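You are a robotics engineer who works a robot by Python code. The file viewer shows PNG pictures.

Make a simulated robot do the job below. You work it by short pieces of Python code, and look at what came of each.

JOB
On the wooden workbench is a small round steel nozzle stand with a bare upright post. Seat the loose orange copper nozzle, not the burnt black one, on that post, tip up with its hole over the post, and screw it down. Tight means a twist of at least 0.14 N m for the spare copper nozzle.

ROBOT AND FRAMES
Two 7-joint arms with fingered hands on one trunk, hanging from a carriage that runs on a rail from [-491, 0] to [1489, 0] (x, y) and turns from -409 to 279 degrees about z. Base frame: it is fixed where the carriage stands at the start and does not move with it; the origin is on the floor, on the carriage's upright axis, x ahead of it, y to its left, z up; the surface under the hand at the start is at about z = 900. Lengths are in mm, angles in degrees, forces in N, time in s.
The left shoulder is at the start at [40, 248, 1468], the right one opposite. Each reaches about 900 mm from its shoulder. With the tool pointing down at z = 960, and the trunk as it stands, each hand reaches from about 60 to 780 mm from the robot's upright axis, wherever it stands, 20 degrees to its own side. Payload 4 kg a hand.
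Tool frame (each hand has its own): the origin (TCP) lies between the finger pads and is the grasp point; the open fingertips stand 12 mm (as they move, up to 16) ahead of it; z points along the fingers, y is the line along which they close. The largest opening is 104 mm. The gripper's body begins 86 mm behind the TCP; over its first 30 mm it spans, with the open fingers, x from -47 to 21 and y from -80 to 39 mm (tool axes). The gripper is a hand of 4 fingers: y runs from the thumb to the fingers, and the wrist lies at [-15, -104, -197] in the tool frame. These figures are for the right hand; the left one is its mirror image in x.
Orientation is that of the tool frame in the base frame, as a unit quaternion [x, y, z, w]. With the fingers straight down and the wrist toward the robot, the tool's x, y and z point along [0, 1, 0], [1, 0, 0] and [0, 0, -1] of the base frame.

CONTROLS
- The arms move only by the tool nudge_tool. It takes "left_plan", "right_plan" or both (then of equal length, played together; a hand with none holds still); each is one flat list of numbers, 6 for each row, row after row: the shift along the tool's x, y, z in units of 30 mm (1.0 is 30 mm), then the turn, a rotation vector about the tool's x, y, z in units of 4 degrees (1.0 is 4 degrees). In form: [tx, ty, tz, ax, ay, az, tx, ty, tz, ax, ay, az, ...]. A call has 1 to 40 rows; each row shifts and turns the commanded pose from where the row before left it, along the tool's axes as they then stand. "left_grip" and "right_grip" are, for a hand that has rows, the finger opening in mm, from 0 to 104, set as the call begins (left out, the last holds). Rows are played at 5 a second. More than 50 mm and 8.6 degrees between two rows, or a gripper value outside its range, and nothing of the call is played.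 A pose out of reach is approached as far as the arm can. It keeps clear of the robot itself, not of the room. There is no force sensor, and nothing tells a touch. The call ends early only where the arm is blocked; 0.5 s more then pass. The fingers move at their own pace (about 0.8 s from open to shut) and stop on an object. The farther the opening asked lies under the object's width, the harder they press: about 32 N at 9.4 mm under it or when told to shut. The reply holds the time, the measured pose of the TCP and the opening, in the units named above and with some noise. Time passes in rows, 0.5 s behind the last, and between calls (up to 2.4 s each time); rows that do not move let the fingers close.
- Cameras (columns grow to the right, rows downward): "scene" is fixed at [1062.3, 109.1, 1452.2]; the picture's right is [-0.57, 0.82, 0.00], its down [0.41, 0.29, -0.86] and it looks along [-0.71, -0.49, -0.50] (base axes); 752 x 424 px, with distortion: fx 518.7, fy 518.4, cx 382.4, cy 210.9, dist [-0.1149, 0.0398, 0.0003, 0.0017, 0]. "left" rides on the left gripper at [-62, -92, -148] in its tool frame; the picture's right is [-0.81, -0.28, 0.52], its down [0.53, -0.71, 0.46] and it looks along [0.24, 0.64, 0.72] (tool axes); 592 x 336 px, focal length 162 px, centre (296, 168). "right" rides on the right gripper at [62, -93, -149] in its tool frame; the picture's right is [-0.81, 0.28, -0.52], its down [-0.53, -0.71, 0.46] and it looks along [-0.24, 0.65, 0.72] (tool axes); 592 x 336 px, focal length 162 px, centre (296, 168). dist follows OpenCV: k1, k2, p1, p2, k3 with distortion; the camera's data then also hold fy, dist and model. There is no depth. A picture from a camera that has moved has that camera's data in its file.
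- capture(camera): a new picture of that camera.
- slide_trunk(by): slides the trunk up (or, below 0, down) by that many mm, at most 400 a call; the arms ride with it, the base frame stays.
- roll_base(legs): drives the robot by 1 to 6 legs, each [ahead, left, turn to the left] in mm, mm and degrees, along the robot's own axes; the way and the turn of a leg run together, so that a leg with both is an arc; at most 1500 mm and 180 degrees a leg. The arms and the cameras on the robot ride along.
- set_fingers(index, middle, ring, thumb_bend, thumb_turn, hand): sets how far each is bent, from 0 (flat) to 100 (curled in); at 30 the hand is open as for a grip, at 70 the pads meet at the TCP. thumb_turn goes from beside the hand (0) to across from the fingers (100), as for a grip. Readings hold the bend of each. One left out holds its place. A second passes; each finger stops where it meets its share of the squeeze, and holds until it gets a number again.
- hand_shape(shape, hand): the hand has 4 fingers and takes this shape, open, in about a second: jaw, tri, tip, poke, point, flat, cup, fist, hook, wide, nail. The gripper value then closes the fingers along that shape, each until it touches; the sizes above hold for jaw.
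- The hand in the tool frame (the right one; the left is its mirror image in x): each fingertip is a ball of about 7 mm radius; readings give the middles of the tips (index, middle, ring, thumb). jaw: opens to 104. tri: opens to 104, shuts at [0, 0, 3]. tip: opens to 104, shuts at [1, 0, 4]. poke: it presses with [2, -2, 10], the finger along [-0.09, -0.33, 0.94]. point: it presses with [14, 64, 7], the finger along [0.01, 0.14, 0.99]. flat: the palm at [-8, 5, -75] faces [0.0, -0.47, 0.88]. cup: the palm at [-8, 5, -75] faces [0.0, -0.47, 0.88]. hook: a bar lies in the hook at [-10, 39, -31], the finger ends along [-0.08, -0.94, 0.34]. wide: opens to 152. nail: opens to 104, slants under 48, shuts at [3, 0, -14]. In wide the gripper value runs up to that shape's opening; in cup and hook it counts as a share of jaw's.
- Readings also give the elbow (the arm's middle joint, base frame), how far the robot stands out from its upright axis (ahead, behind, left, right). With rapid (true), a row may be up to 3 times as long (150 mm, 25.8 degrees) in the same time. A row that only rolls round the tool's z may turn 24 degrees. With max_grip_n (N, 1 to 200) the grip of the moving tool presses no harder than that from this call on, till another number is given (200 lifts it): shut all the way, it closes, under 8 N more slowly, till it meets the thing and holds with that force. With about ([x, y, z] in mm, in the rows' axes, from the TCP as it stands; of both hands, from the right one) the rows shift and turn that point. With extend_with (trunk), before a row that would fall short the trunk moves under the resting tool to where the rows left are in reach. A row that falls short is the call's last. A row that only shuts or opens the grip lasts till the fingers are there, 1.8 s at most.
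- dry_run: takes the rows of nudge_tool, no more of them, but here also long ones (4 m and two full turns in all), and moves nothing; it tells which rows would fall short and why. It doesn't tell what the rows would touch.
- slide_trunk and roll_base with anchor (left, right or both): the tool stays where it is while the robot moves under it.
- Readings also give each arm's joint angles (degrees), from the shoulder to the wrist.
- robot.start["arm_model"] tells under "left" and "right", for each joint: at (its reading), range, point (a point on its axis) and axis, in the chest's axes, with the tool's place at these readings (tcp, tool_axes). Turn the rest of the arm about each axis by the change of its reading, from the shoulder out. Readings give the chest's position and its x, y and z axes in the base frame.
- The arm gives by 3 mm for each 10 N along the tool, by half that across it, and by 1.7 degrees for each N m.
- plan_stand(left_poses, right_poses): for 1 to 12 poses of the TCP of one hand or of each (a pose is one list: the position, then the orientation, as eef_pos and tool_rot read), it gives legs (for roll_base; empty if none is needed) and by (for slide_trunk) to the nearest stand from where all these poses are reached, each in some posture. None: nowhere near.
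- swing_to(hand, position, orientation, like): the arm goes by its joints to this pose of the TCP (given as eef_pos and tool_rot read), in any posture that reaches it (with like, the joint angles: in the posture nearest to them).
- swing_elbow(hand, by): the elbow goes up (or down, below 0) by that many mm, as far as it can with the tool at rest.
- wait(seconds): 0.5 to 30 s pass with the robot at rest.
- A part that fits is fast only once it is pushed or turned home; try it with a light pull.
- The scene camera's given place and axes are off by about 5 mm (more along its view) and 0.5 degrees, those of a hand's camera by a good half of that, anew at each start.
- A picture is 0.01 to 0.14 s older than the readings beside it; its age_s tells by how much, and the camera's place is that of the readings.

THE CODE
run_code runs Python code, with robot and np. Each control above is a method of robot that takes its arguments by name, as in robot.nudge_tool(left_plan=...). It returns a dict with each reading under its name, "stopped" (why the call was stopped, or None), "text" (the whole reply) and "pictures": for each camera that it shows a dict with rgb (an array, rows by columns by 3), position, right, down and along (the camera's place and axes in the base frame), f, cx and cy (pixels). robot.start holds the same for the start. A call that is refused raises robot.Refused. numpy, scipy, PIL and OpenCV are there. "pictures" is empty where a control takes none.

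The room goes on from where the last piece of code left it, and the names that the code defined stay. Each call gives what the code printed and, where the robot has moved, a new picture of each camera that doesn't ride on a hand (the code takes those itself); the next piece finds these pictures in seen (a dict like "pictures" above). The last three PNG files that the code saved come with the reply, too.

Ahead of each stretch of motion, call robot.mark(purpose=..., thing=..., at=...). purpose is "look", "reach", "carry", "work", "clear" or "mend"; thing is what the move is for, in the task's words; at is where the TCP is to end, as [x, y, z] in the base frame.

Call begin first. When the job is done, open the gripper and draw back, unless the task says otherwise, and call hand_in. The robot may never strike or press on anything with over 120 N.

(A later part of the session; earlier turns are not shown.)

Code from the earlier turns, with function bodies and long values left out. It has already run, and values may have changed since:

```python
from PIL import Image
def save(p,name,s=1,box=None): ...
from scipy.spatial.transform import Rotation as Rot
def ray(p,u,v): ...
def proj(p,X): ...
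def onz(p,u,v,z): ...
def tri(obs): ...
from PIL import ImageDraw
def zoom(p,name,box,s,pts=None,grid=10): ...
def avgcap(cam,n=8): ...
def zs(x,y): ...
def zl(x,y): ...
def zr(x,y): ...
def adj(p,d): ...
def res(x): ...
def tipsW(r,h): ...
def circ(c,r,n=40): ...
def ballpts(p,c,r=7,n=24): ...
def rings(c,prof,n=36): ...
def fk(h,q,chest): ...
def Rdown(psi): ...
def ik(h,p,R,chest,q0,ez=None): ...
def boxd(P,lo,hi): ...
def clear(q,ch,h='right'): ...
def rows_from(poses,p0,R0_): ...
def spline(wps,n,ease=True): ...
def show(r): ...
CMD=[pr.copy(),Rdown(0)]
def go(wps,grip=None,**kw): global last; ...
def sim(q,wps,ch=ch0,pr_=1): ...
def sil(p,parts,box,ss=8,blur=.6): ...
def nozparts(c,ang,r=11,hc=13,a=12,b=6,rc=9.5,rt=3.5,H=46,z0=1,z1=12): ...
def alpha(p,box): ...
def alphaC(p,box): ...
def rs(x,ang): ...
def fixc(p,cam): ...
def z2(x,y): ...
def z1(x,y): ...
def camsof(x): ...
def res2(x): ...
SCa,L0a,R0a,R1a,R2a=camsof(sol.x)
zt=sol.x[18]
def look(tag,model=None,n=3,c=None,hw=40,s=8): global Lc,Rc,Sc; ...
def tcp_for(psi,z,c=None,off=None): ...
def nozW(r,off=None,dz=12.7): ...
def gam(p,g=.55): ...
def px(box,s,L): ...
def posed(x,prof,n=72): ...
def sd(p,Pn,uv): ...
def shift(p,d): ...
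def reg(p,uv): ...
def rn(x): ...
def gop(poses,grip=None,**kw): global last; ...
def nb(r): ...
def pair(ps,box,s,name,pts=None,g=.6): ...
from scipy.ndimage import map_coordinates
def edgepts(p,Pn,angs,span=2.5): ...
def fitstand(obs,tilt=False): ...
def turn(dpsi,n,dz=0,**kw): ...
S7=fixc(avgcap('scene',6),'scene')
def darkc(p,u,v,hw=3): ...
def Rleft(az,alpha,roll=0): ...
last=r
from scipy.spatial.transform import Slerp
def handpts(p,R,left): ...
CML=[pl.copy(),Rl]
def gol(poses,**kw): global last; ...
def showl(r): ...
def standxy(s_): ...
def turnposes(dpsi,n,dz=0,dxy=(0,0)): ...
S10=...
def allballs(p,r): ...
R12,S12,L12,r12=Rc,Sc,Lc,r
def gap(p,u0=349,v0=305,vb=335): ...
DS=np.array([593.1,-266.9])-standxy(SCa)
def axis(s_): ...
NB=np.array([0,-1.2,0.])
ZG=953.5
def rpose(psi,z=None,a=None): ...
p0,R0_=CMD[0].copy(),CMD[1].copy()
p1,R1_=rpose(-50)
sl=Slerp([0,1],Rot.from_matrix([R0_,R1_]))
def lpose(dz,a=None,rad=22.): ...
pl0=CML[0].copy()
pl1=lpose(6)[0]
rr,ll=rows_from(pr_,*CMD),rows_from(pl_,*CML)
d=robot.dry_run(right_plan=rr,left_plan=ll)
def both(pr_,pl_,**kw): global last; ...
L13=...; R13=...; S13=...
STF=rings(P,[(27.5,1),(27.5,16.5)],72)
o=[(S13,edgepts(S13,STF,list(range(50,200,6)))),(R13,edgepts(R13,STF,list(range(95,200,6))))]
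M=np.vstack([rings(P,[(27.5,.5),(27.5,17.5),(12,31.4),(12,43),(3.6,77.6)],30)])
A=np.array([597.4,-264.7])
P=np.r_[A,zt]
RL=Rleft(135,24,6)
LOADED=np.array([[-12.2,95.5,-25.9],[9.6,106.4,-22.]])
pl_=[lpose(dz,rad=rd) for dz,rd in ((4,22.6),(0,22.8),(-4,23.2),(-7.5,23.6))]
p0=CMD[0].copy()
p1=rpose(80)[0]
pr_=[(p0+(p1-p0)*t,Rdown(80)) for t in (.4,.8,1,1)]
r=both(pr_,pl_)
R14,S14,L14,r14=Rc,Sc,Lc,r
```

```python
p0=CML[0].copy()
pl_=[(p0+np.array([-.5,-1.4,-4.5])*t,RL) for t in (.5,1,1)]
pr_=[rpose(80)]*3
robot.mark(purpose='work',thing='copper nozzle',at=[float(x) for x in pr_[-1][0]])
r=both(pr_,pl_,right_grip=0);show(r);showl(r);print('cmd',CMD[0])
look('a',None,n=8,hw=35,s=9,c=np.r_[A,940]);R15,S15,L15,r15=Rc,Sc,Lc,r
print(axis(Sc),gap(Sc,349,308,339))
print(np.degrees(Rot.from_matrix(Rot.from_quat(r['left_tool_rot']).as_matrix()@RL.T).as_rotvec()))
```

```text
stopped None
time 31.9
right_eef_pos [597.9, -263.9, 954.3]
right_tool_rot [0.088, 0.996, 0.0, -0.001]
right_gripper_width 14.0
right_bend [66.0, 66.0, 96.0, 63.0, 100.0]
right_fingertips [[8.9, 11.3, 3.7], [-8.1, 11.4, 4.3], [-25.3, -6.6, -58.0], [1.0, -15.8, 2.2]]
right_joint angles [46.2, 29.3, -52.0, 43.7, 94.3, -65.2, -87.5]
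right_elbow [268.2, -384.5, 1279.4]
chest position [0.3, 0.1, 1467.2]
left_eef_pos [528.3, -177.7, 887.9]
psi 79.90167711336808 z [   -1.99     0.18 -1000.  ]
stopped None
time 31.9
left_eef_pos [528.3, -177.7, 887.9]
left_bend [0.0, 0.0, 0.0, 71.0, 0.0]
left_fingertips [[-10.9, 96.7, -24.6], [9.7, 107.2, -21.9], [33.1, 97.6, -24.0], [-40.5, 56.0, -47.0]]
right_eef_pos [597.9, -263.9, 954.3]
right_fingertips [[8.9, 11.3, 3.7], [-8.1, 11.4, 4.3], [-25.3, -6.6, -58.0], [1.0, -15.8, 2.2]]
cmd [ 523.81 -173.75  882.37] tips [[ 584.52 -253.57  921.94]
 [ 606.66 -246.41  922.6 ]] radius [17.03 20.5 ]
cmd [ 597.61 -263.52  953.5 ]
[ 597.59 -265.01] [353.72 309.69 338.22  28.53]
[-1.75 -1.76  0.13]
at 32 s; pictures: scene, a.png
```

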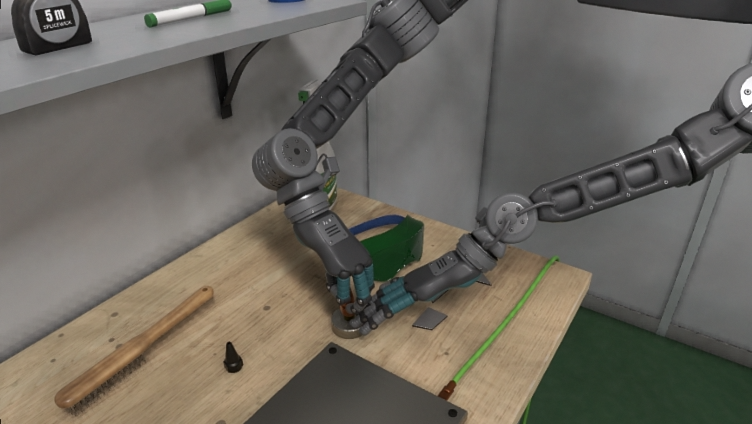

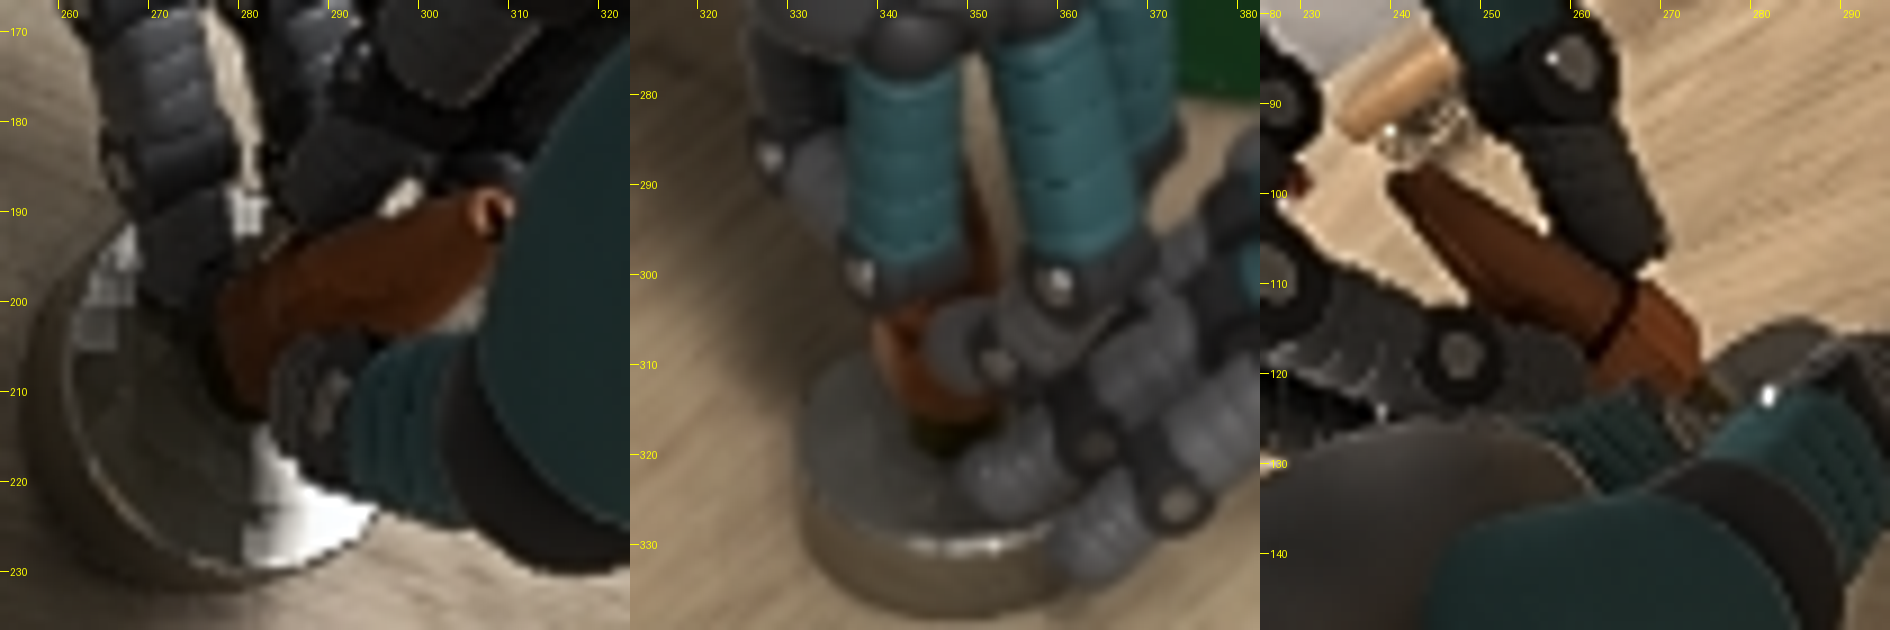

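```python
pl_=[(np.array(p_),RL) for p_ in [(522.6,-172.2,886),(521.6,-171.2,887.5),(521,-170.5,885.2),(520.3,-169.7,882.9)]]
robot.mark(purpose='mend',thing='nozzle stand',at=[float(x) for x in pl_[-1][0]])
r=gol(pl_);showl(r)
look('a',None,n=8,hw=35,s=9,c=np.r_[A,940]);R16,S16,L16,r16=Rc,Sc,Lc,r
print(axis(Sc))
print(np.degrees(Rot.from_matrix(Rot.from_quat(r['left_tool_rot']).as_matrix()@RL.T).as_rotvec()))
```

```text
stopped None
time 33.1
left_eef_pos [524.1, -175.0, 888.8]
left_bend [0.0, 0.0, 0.0, 71.0, 0.0]
left_fingertips [[-12.0, 95.8, -24.6], [10.6, 106.6, -21.2], [33.1, 97.6, -24.0], [-40.5, 56.0, -47.0]]
right_eef_pos [597.7, -263.7, 954.8]
right_fingertips [[9.6, 9.4, 3.8], [-8.1, 11.4, 4.3], [-24.8, -6.5, -61.3], [0.4, -13.5, 2.1]]
cmd [ 520.3 -169.7  882.9] tips [[ 578.95 -251.28  921.97]
 [ 602.82 -242.98  922.08]] radius [22.82 22.39]
[ 597.54 -264.82]
[-1.51 -1.41  0.  ]
at 33 s; pictures: scene, a.png
```

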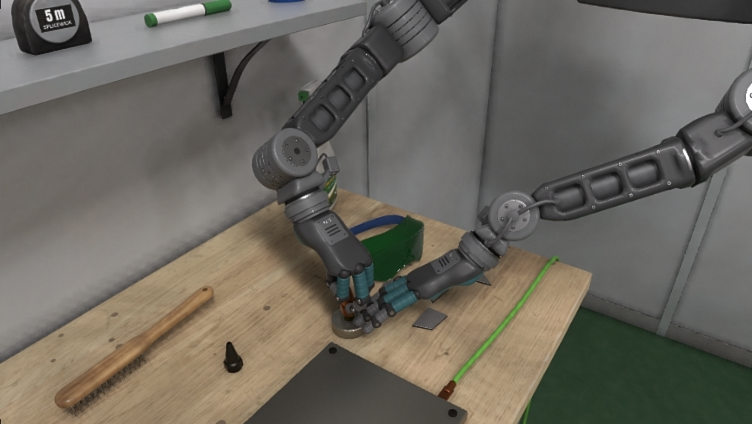

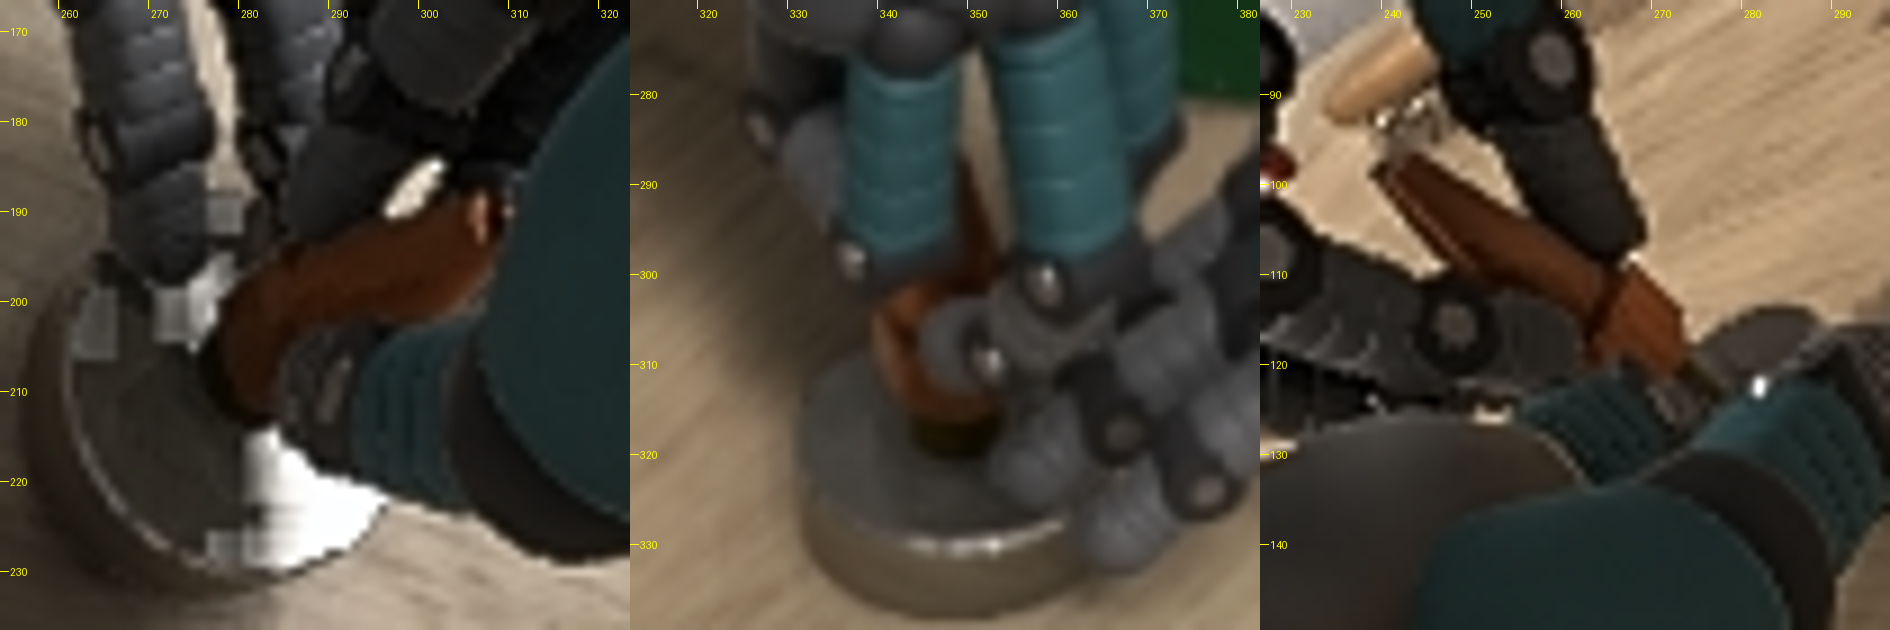

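```python
def status(tag='a'):
    r=last;R=Rot.from_quat(r['right_tool_rot']).as_matrix()
    print('t',r['time'],r['stopped'],'psi %.1f'%np.degrees(np.arctan2(R[1,1],R[0,1])),'R err',np.array(r['right_eef_pos'])-CMD[0],'tips',[r['right_fingertips'][i] for i in (0,1,3)],r['right_gripper_width'])
    T=tipsW(r,'left')[:2];print('L err',np.array(r['left_eef_pos'])-CML[0],'tips',T.ravel(),'rad',np.linalg.norm(T[:,:2]-A,axis=1),r['left_fingertips'][:2])
    look(tag,None,n=8,hw=32,s=10,c=np.r_[A,942])
    print('axis',axis(Sc),'gap',gap(Sc,349,308,339),'tip',np.round(darkc(Sc,347.6,286.5,2.5),2))
    HIST.append((Rc,Sc,Lc,r))
HIST=[]
ps=[rpose(a) for a in np.linspace(80,-5,11)[1:]]
robot.mark(purpose='work',thing='copper nozzle',at=[float(x) for x in ps[-1][0]])
gop(ps);status()
```

```text
t 35.6 None psi -5.3 R err [1.6 0.8 1. ] tips [[7.7, 7.6, 4.3], [-10.4, 10.2, 4.1], [-0.8, -13.8, 3.3]] 7.4
L err [ 3.8 -6.1  8.1] tips [ 578.33 -252.33  924.55  602.58 -243.34  923.85] rad [22.73 21.98] [[-12.2, 95.7, -24.8], [11.1, 106.1, -20.5]]
axis [ 597.73 -265.46] gap [349.77 306.14 338.64  32.5 ] tip [350.95 284.09]
at 36 s; pictures: scene, a.png
```

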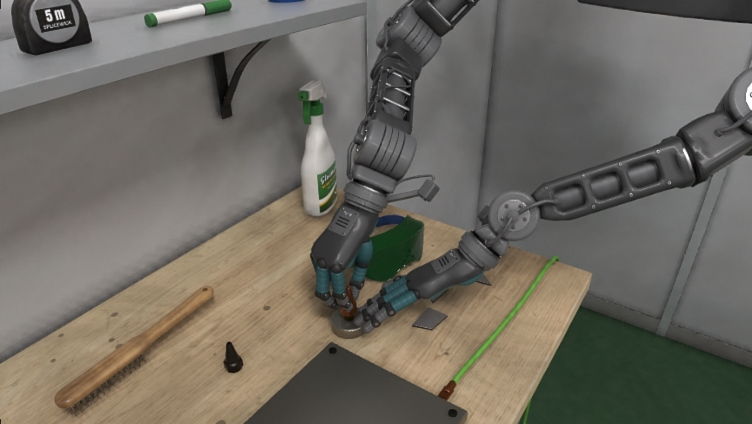

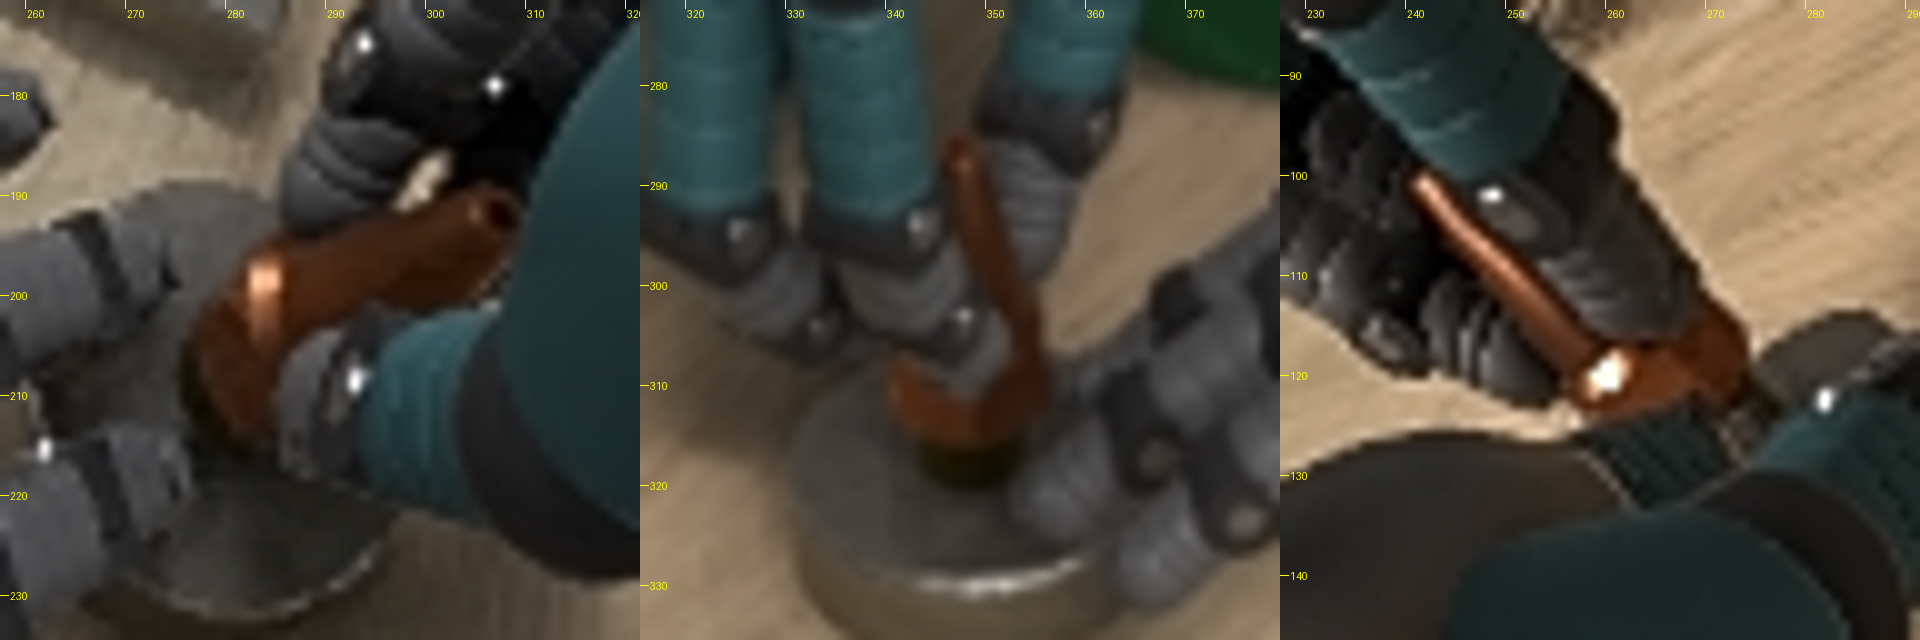

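```python
ps=[rpose(a) for a in np.linspace(-5,-90,11)[1:]]
robot.mark(purpose='work',thing='copper nozzle',at=[float(x) for x in ps[-1][0]])
gop(ps);status()
pair([S10,S12,Sc],(330,276,368,344),14,'s.png',None)
```

```text
t 38.1 None psi -90.0 R err [1.6 0.3 1.3] tips [[8.8, 7.1, 3.5], [-14.7, 7.2, 1.8], [1.0, -13.5, 3.2]] 8.5
L err [ 3.6 -6.1  8.1] tips [ 578.09 -252.27  924.73  601.47 -244.42  922.29] rad [22.96 20.68] [[-12.2, 95.7, -24.8], [9.5, 106.1, -18.9]]
axis [ 597.5  -265.75] gap [348.05 308.11 338.6   30.49] tip [346.84 286.11]
at 38 s; pictures: scene, a.png, s.png
```

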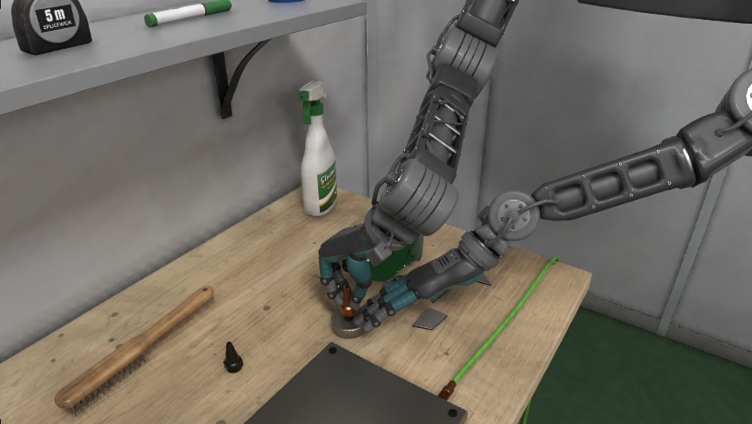

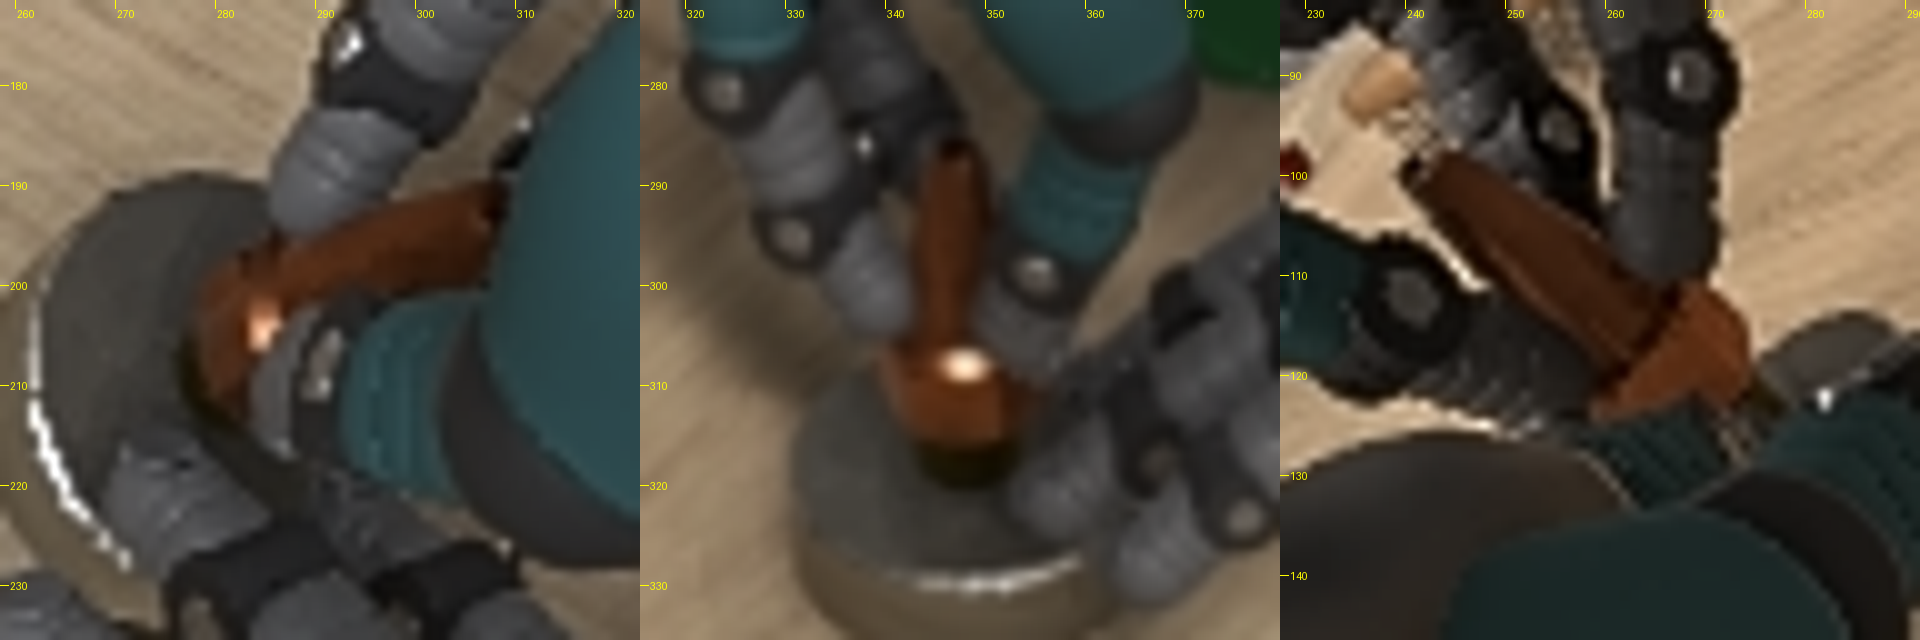

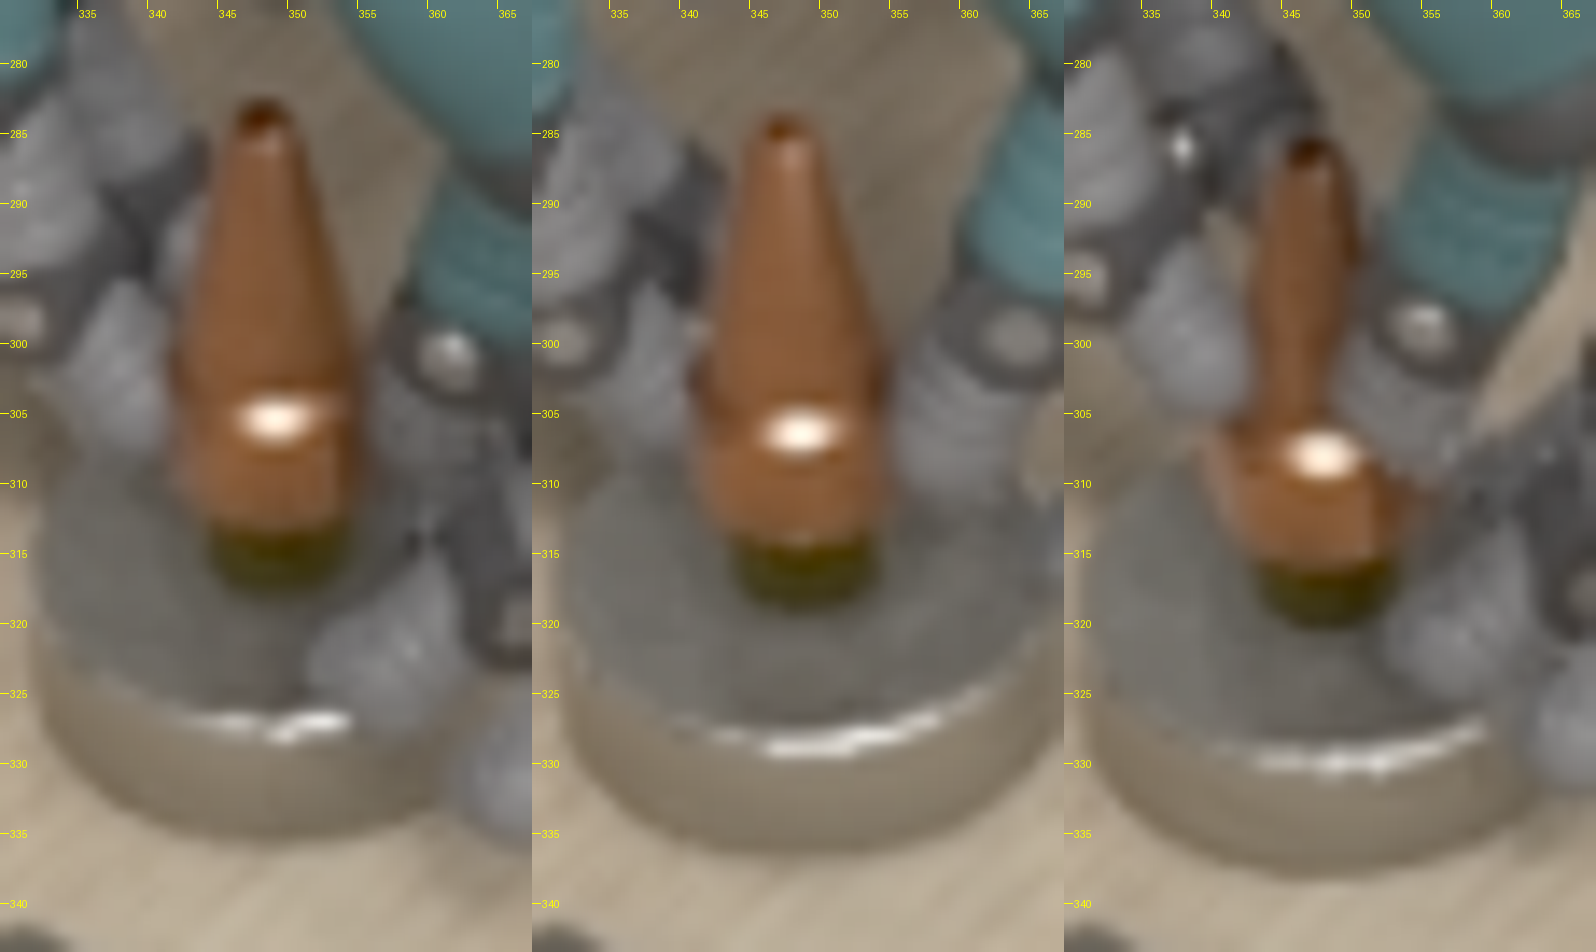

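```python
A=np.array([597.5,-265.6]);TC=np.r_[A+[-.9,0],ZG]
def ease(a,b,n,k=.5):
    t=np.linspace(0,1,n+1)[1:];return a+(b-a)*((1-k)*t+k*(3*t**2-2*t**3))
ps=[(TC,Rdown(-87))]+[(TC,Rdown(a)) for a in ease(-87,80,9)]
robot.mark(purpose='reach',thing='copper nozzle',at=[float(x) for x in TC])
gop(ps,grip=26);status()
pair([S14,Sc],(330,276,368,344),16,'s.png',None)
pair([L14,Lc],(232,88,292,130),16,'l.png',None)
```

```text
t 41.1 None psi 80.2 R err [ 0.8 -0.4  0.8] tips [[8.2, 19.5, 4.1], [-9.5, 20.2, 4.6], [-0.1, -19.9, 2.8]] 26.3
L err [ 3.4 -6.4  8.1] tips [ 578.01 -252.44  925.34  602.46 -242.92  922.45] rad [23.52 23.22] [[-12.0, 95.8, -25.2], [11.6, 105.7, -18.7]]
axis [ 597.33 -265.48] gap [350.51 307.92 338.39  30.47] tip [348.83 288.8 ]
at 41 s; pictures: scene, a.png, s.png, l.png
```

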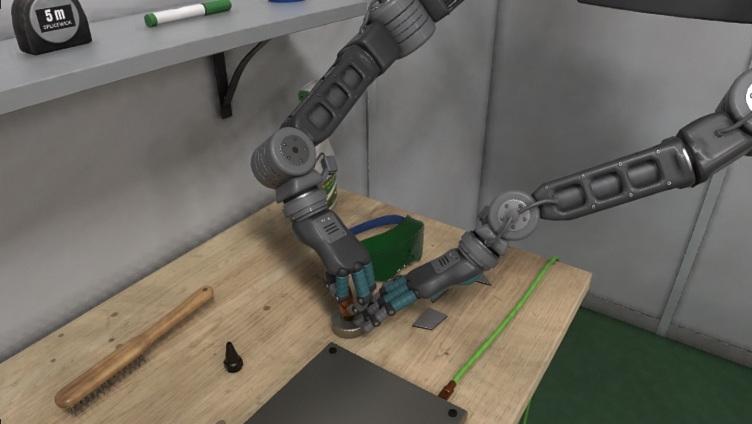

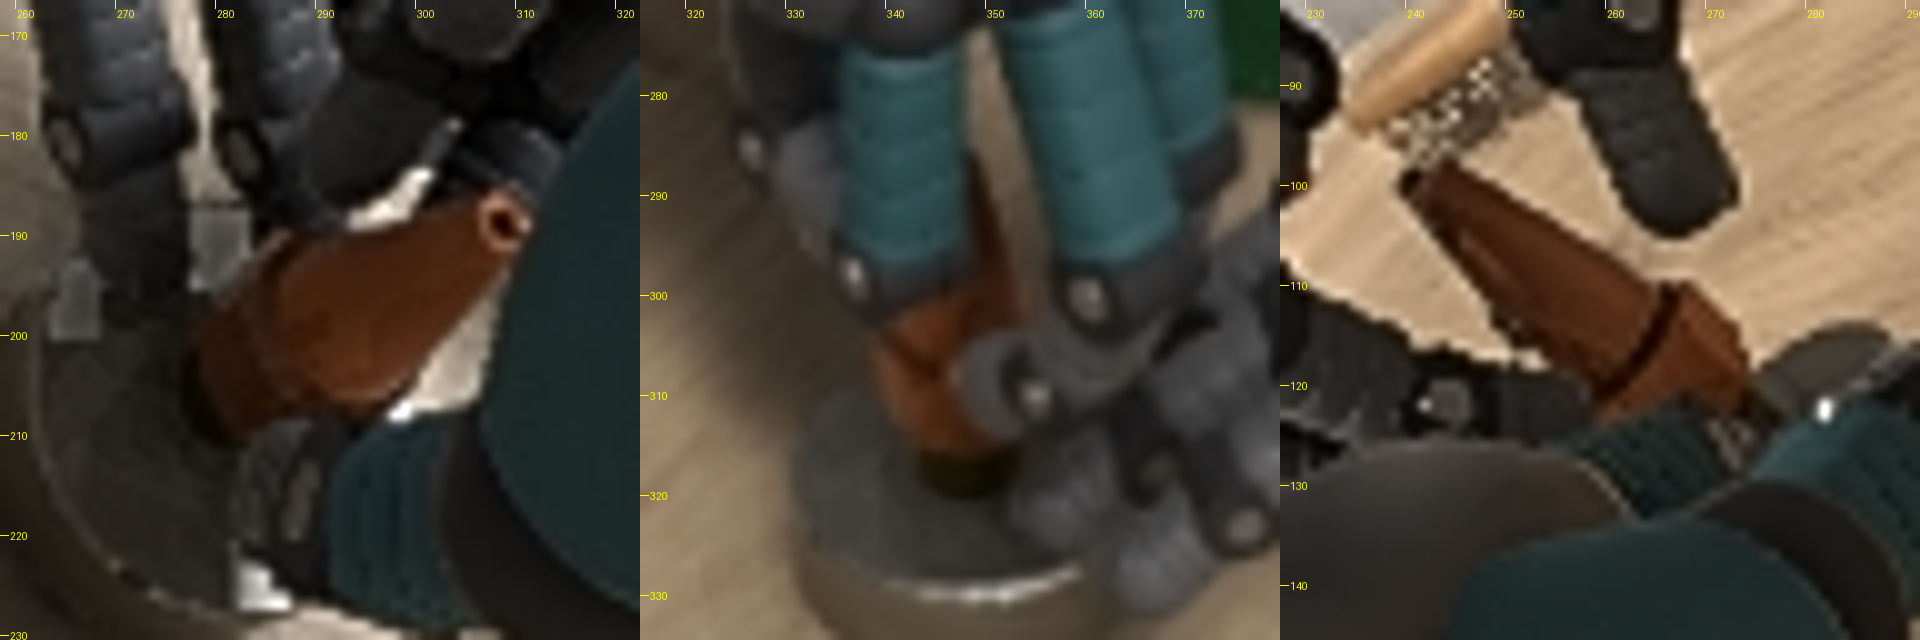

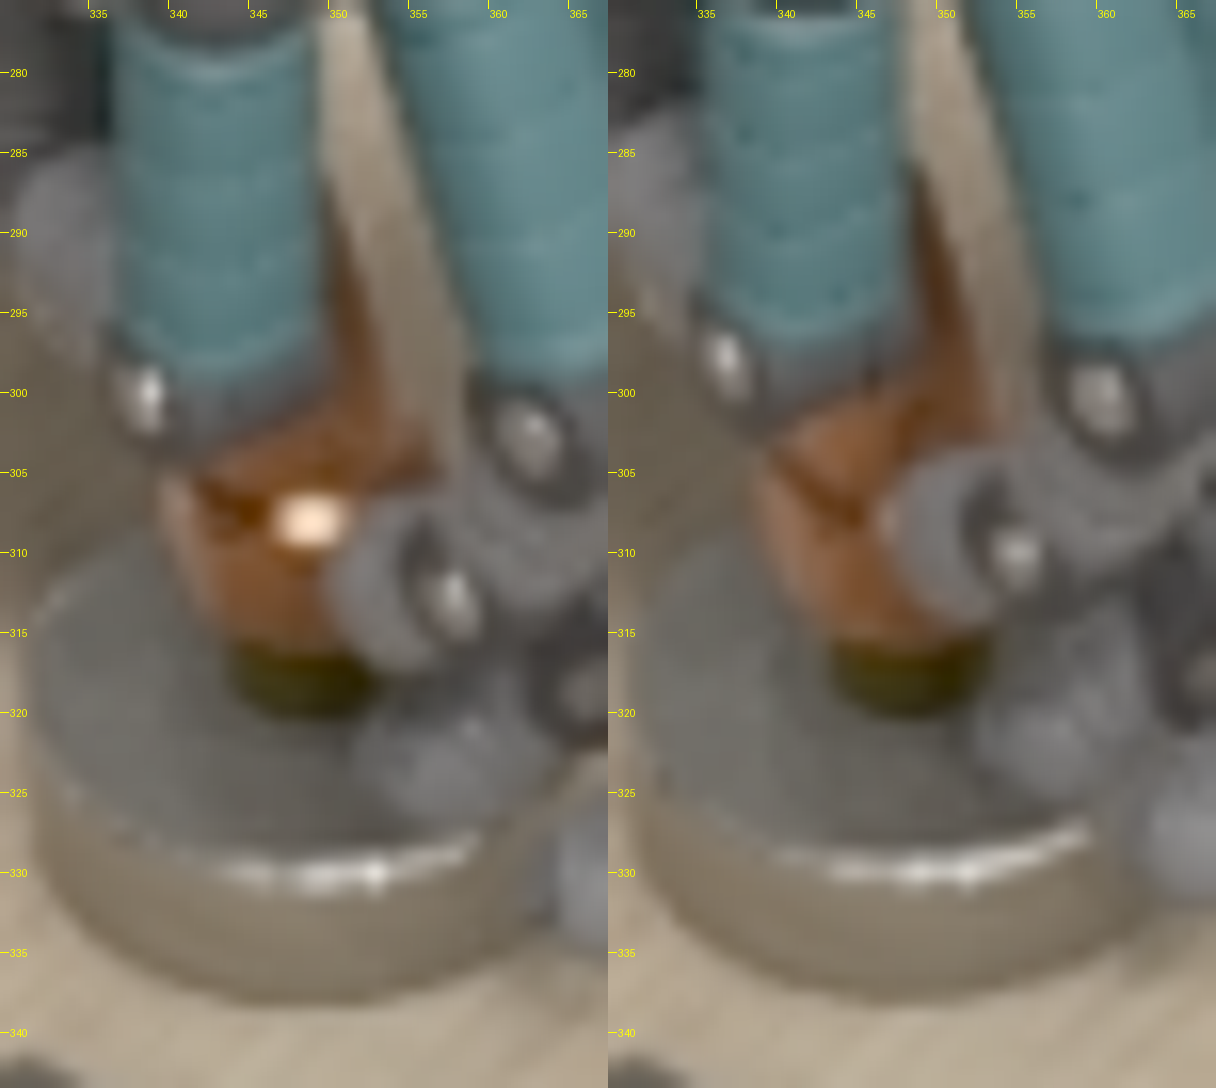

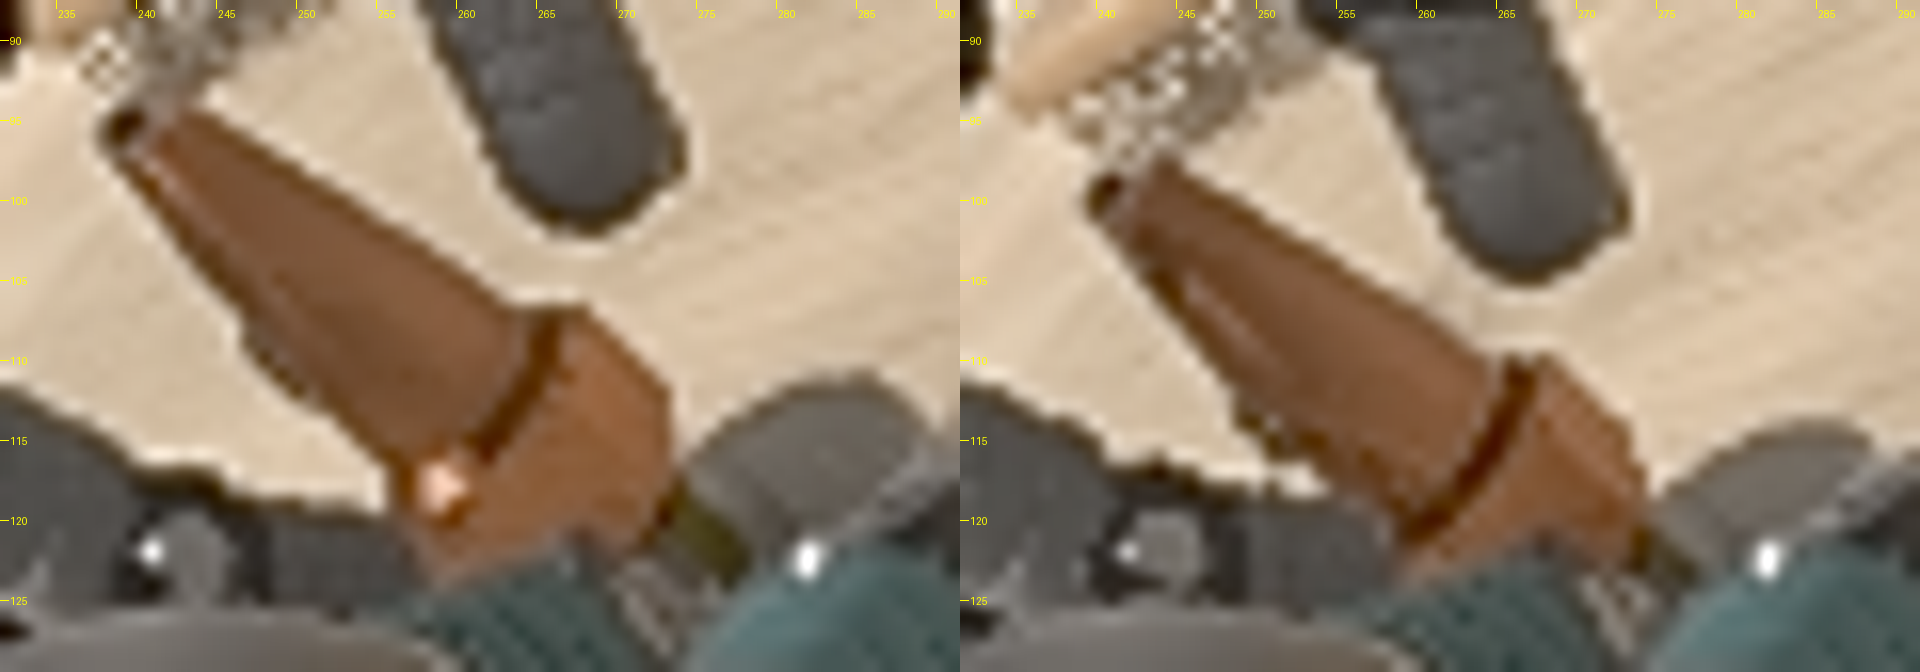

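```python
def strip(ps,c,hw,hh,s,name,g=.45,pts=None):
    o=[]
    for p_ in ps:
        u,v=np.round(proj(p_,c)[0]).astype(int)
        zoom(gam(p_,g),'/tmp/t.bmp',(u-hw,v-hh,u+hw,v+hh),s,None if pts is None else proj(p_,pts),grid=5);o.append(np.array(Image.open('/tmp/t.bmp')))
    Image.fromarray(np.hstack(o)).save(name)
c=np.r_[A,938]
strip([R14,R16]+[h[0] for h in HIST],c,15,17,13,'r.png')
strip([S14,S16]+[h[1] for h in HIST],c,15,17,13,'s.png')
strip([L14,L16]+[h[2] for h in HIST],c,15,17,13,'l.png')
```

```text
at 41 s; pictures: r.png, s.png, l.png
```

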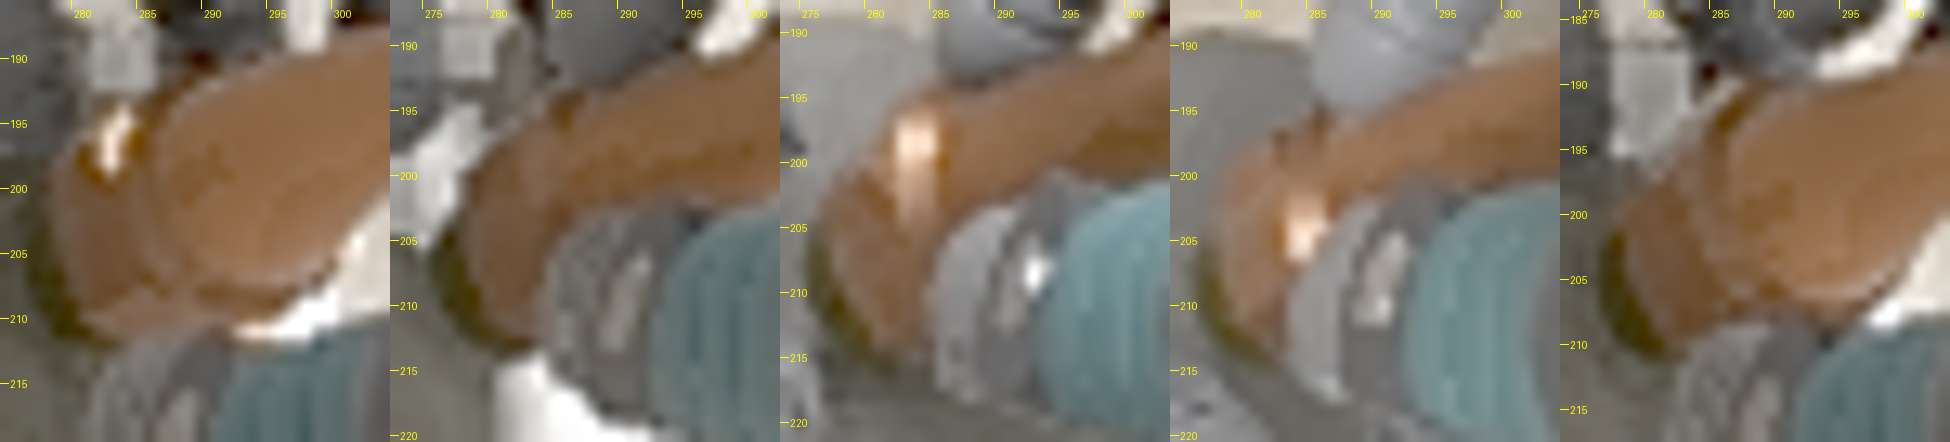

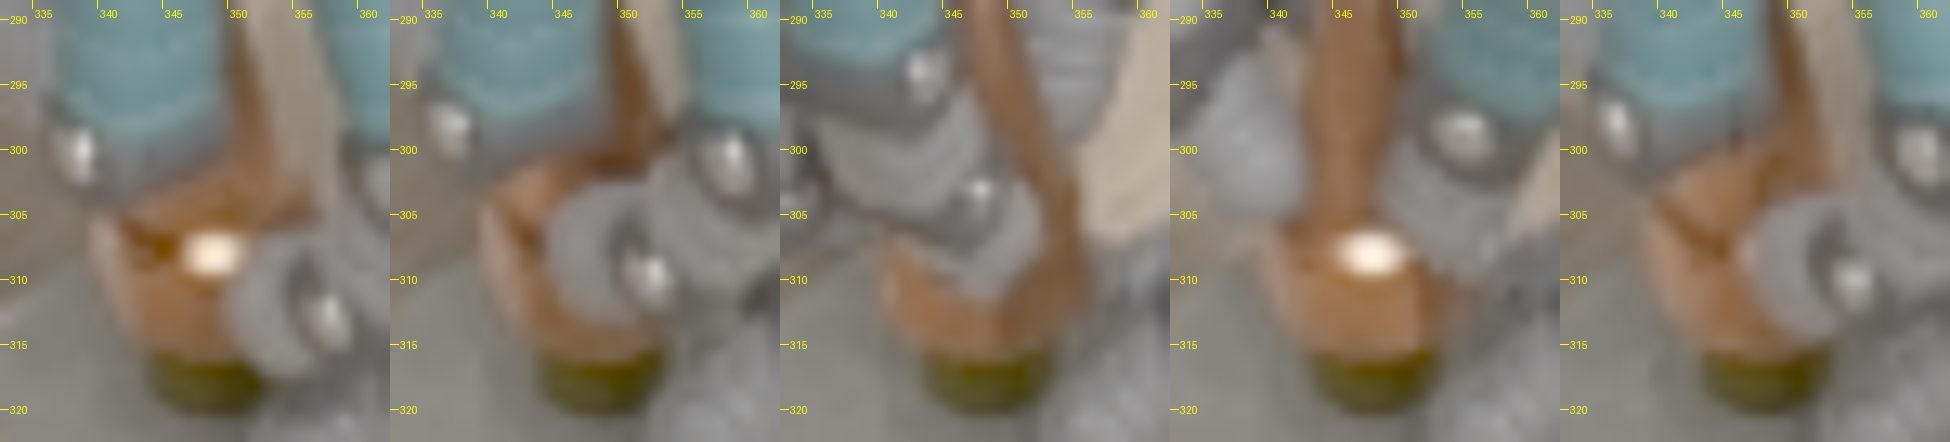

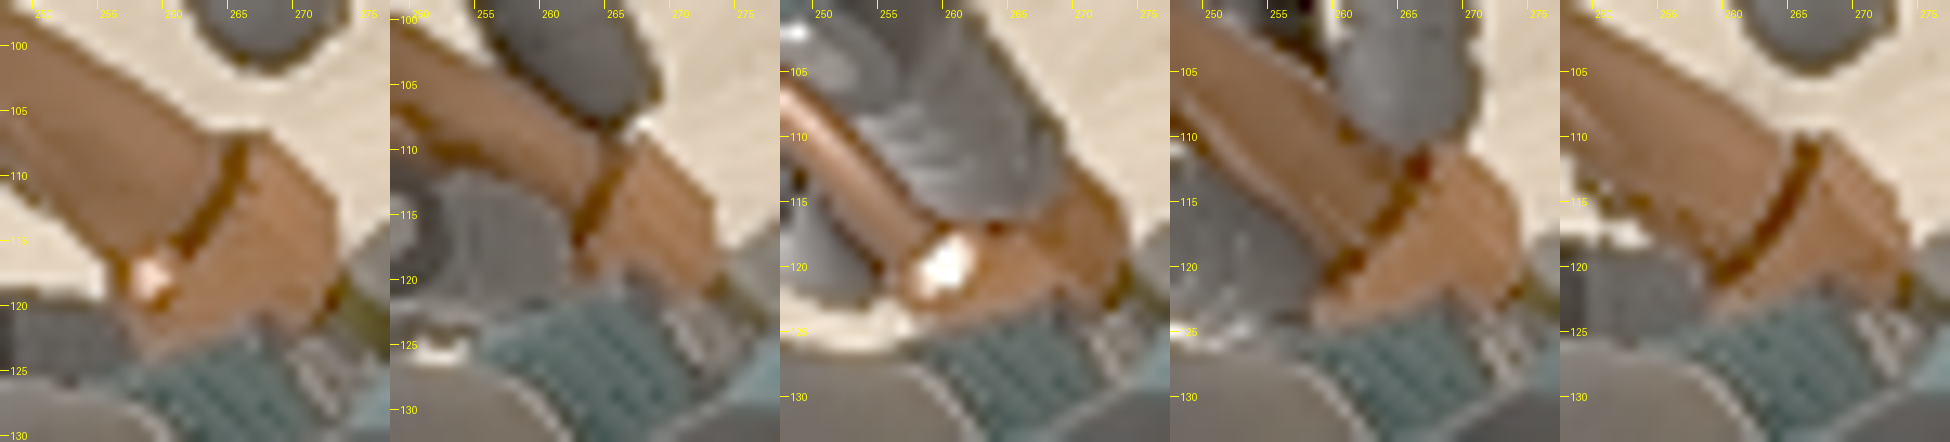

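```python
def ortho(p,a,res=.25,xr=(-32,32),zr=(905,985)):
    c=np.r_[a,0];d=c[:2]-p['position'][:2];d/=np.linalg.norm(d);e=np.array([d[1],-d[0],0])
    xs=np.arange(*xr,res);zs_=np.arange(zr[1],zr[0],-res);X,Z=np.meshgrid(xs,zs_)
    uv=proj(p,c+X.reshape(-1,1)*e+Z.reshape(-1,1)*[0,0,1.])
    im=np.stack([map_coordinates(p['rgbf'][...,k],[uv[:,1],uv[:,0]],order=3).reshape(X.shape) for k in range(3)],-1)
    return im,xs,zs_
def orthoshow(items,name,res=.125,g=.5,**kw):
    o=[]
    for p_,a in items:
        im,xs,zs_=ortho(p_,a,res,**kw);I=Image.fromarray((np.clip(im/255,0,1)**g*255).astype(np.uint8));d=ImageDraw.Draw(I)
        for z in range(910,985,5):
            y=(zs_[0]-z)/res;d.line([0,y,12,y],fill=(255,255,0));d.text((14,y-5),str(z),fill=(255,255,0));d.line([I.width/2-3,y,I.width/2+3,y],fill=(0,255,255))
        o.append(np.array(I))
    Image.fromarray(np.hstack(o)).save(name)
LS=[(L13,S13),(L14,S14),(HIST[1][2],HIST[1][1]),(HIST[2][2],HIST[2][1])]
orthoshow([(l,axis(s_)) for l,s_ in LS],'l.png',res=.14,xr=(-32,34))
SS=[S7,S10,S12,S14,HIST[0][1],HIST[1][1]]
orthoshow([(s_,axis(s_)) for s_ in SS],'s.png',res=.125,xr=(-20,20),zr=(870,985))
```

```text
at 41 s; pictures: l.png, s.png
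```

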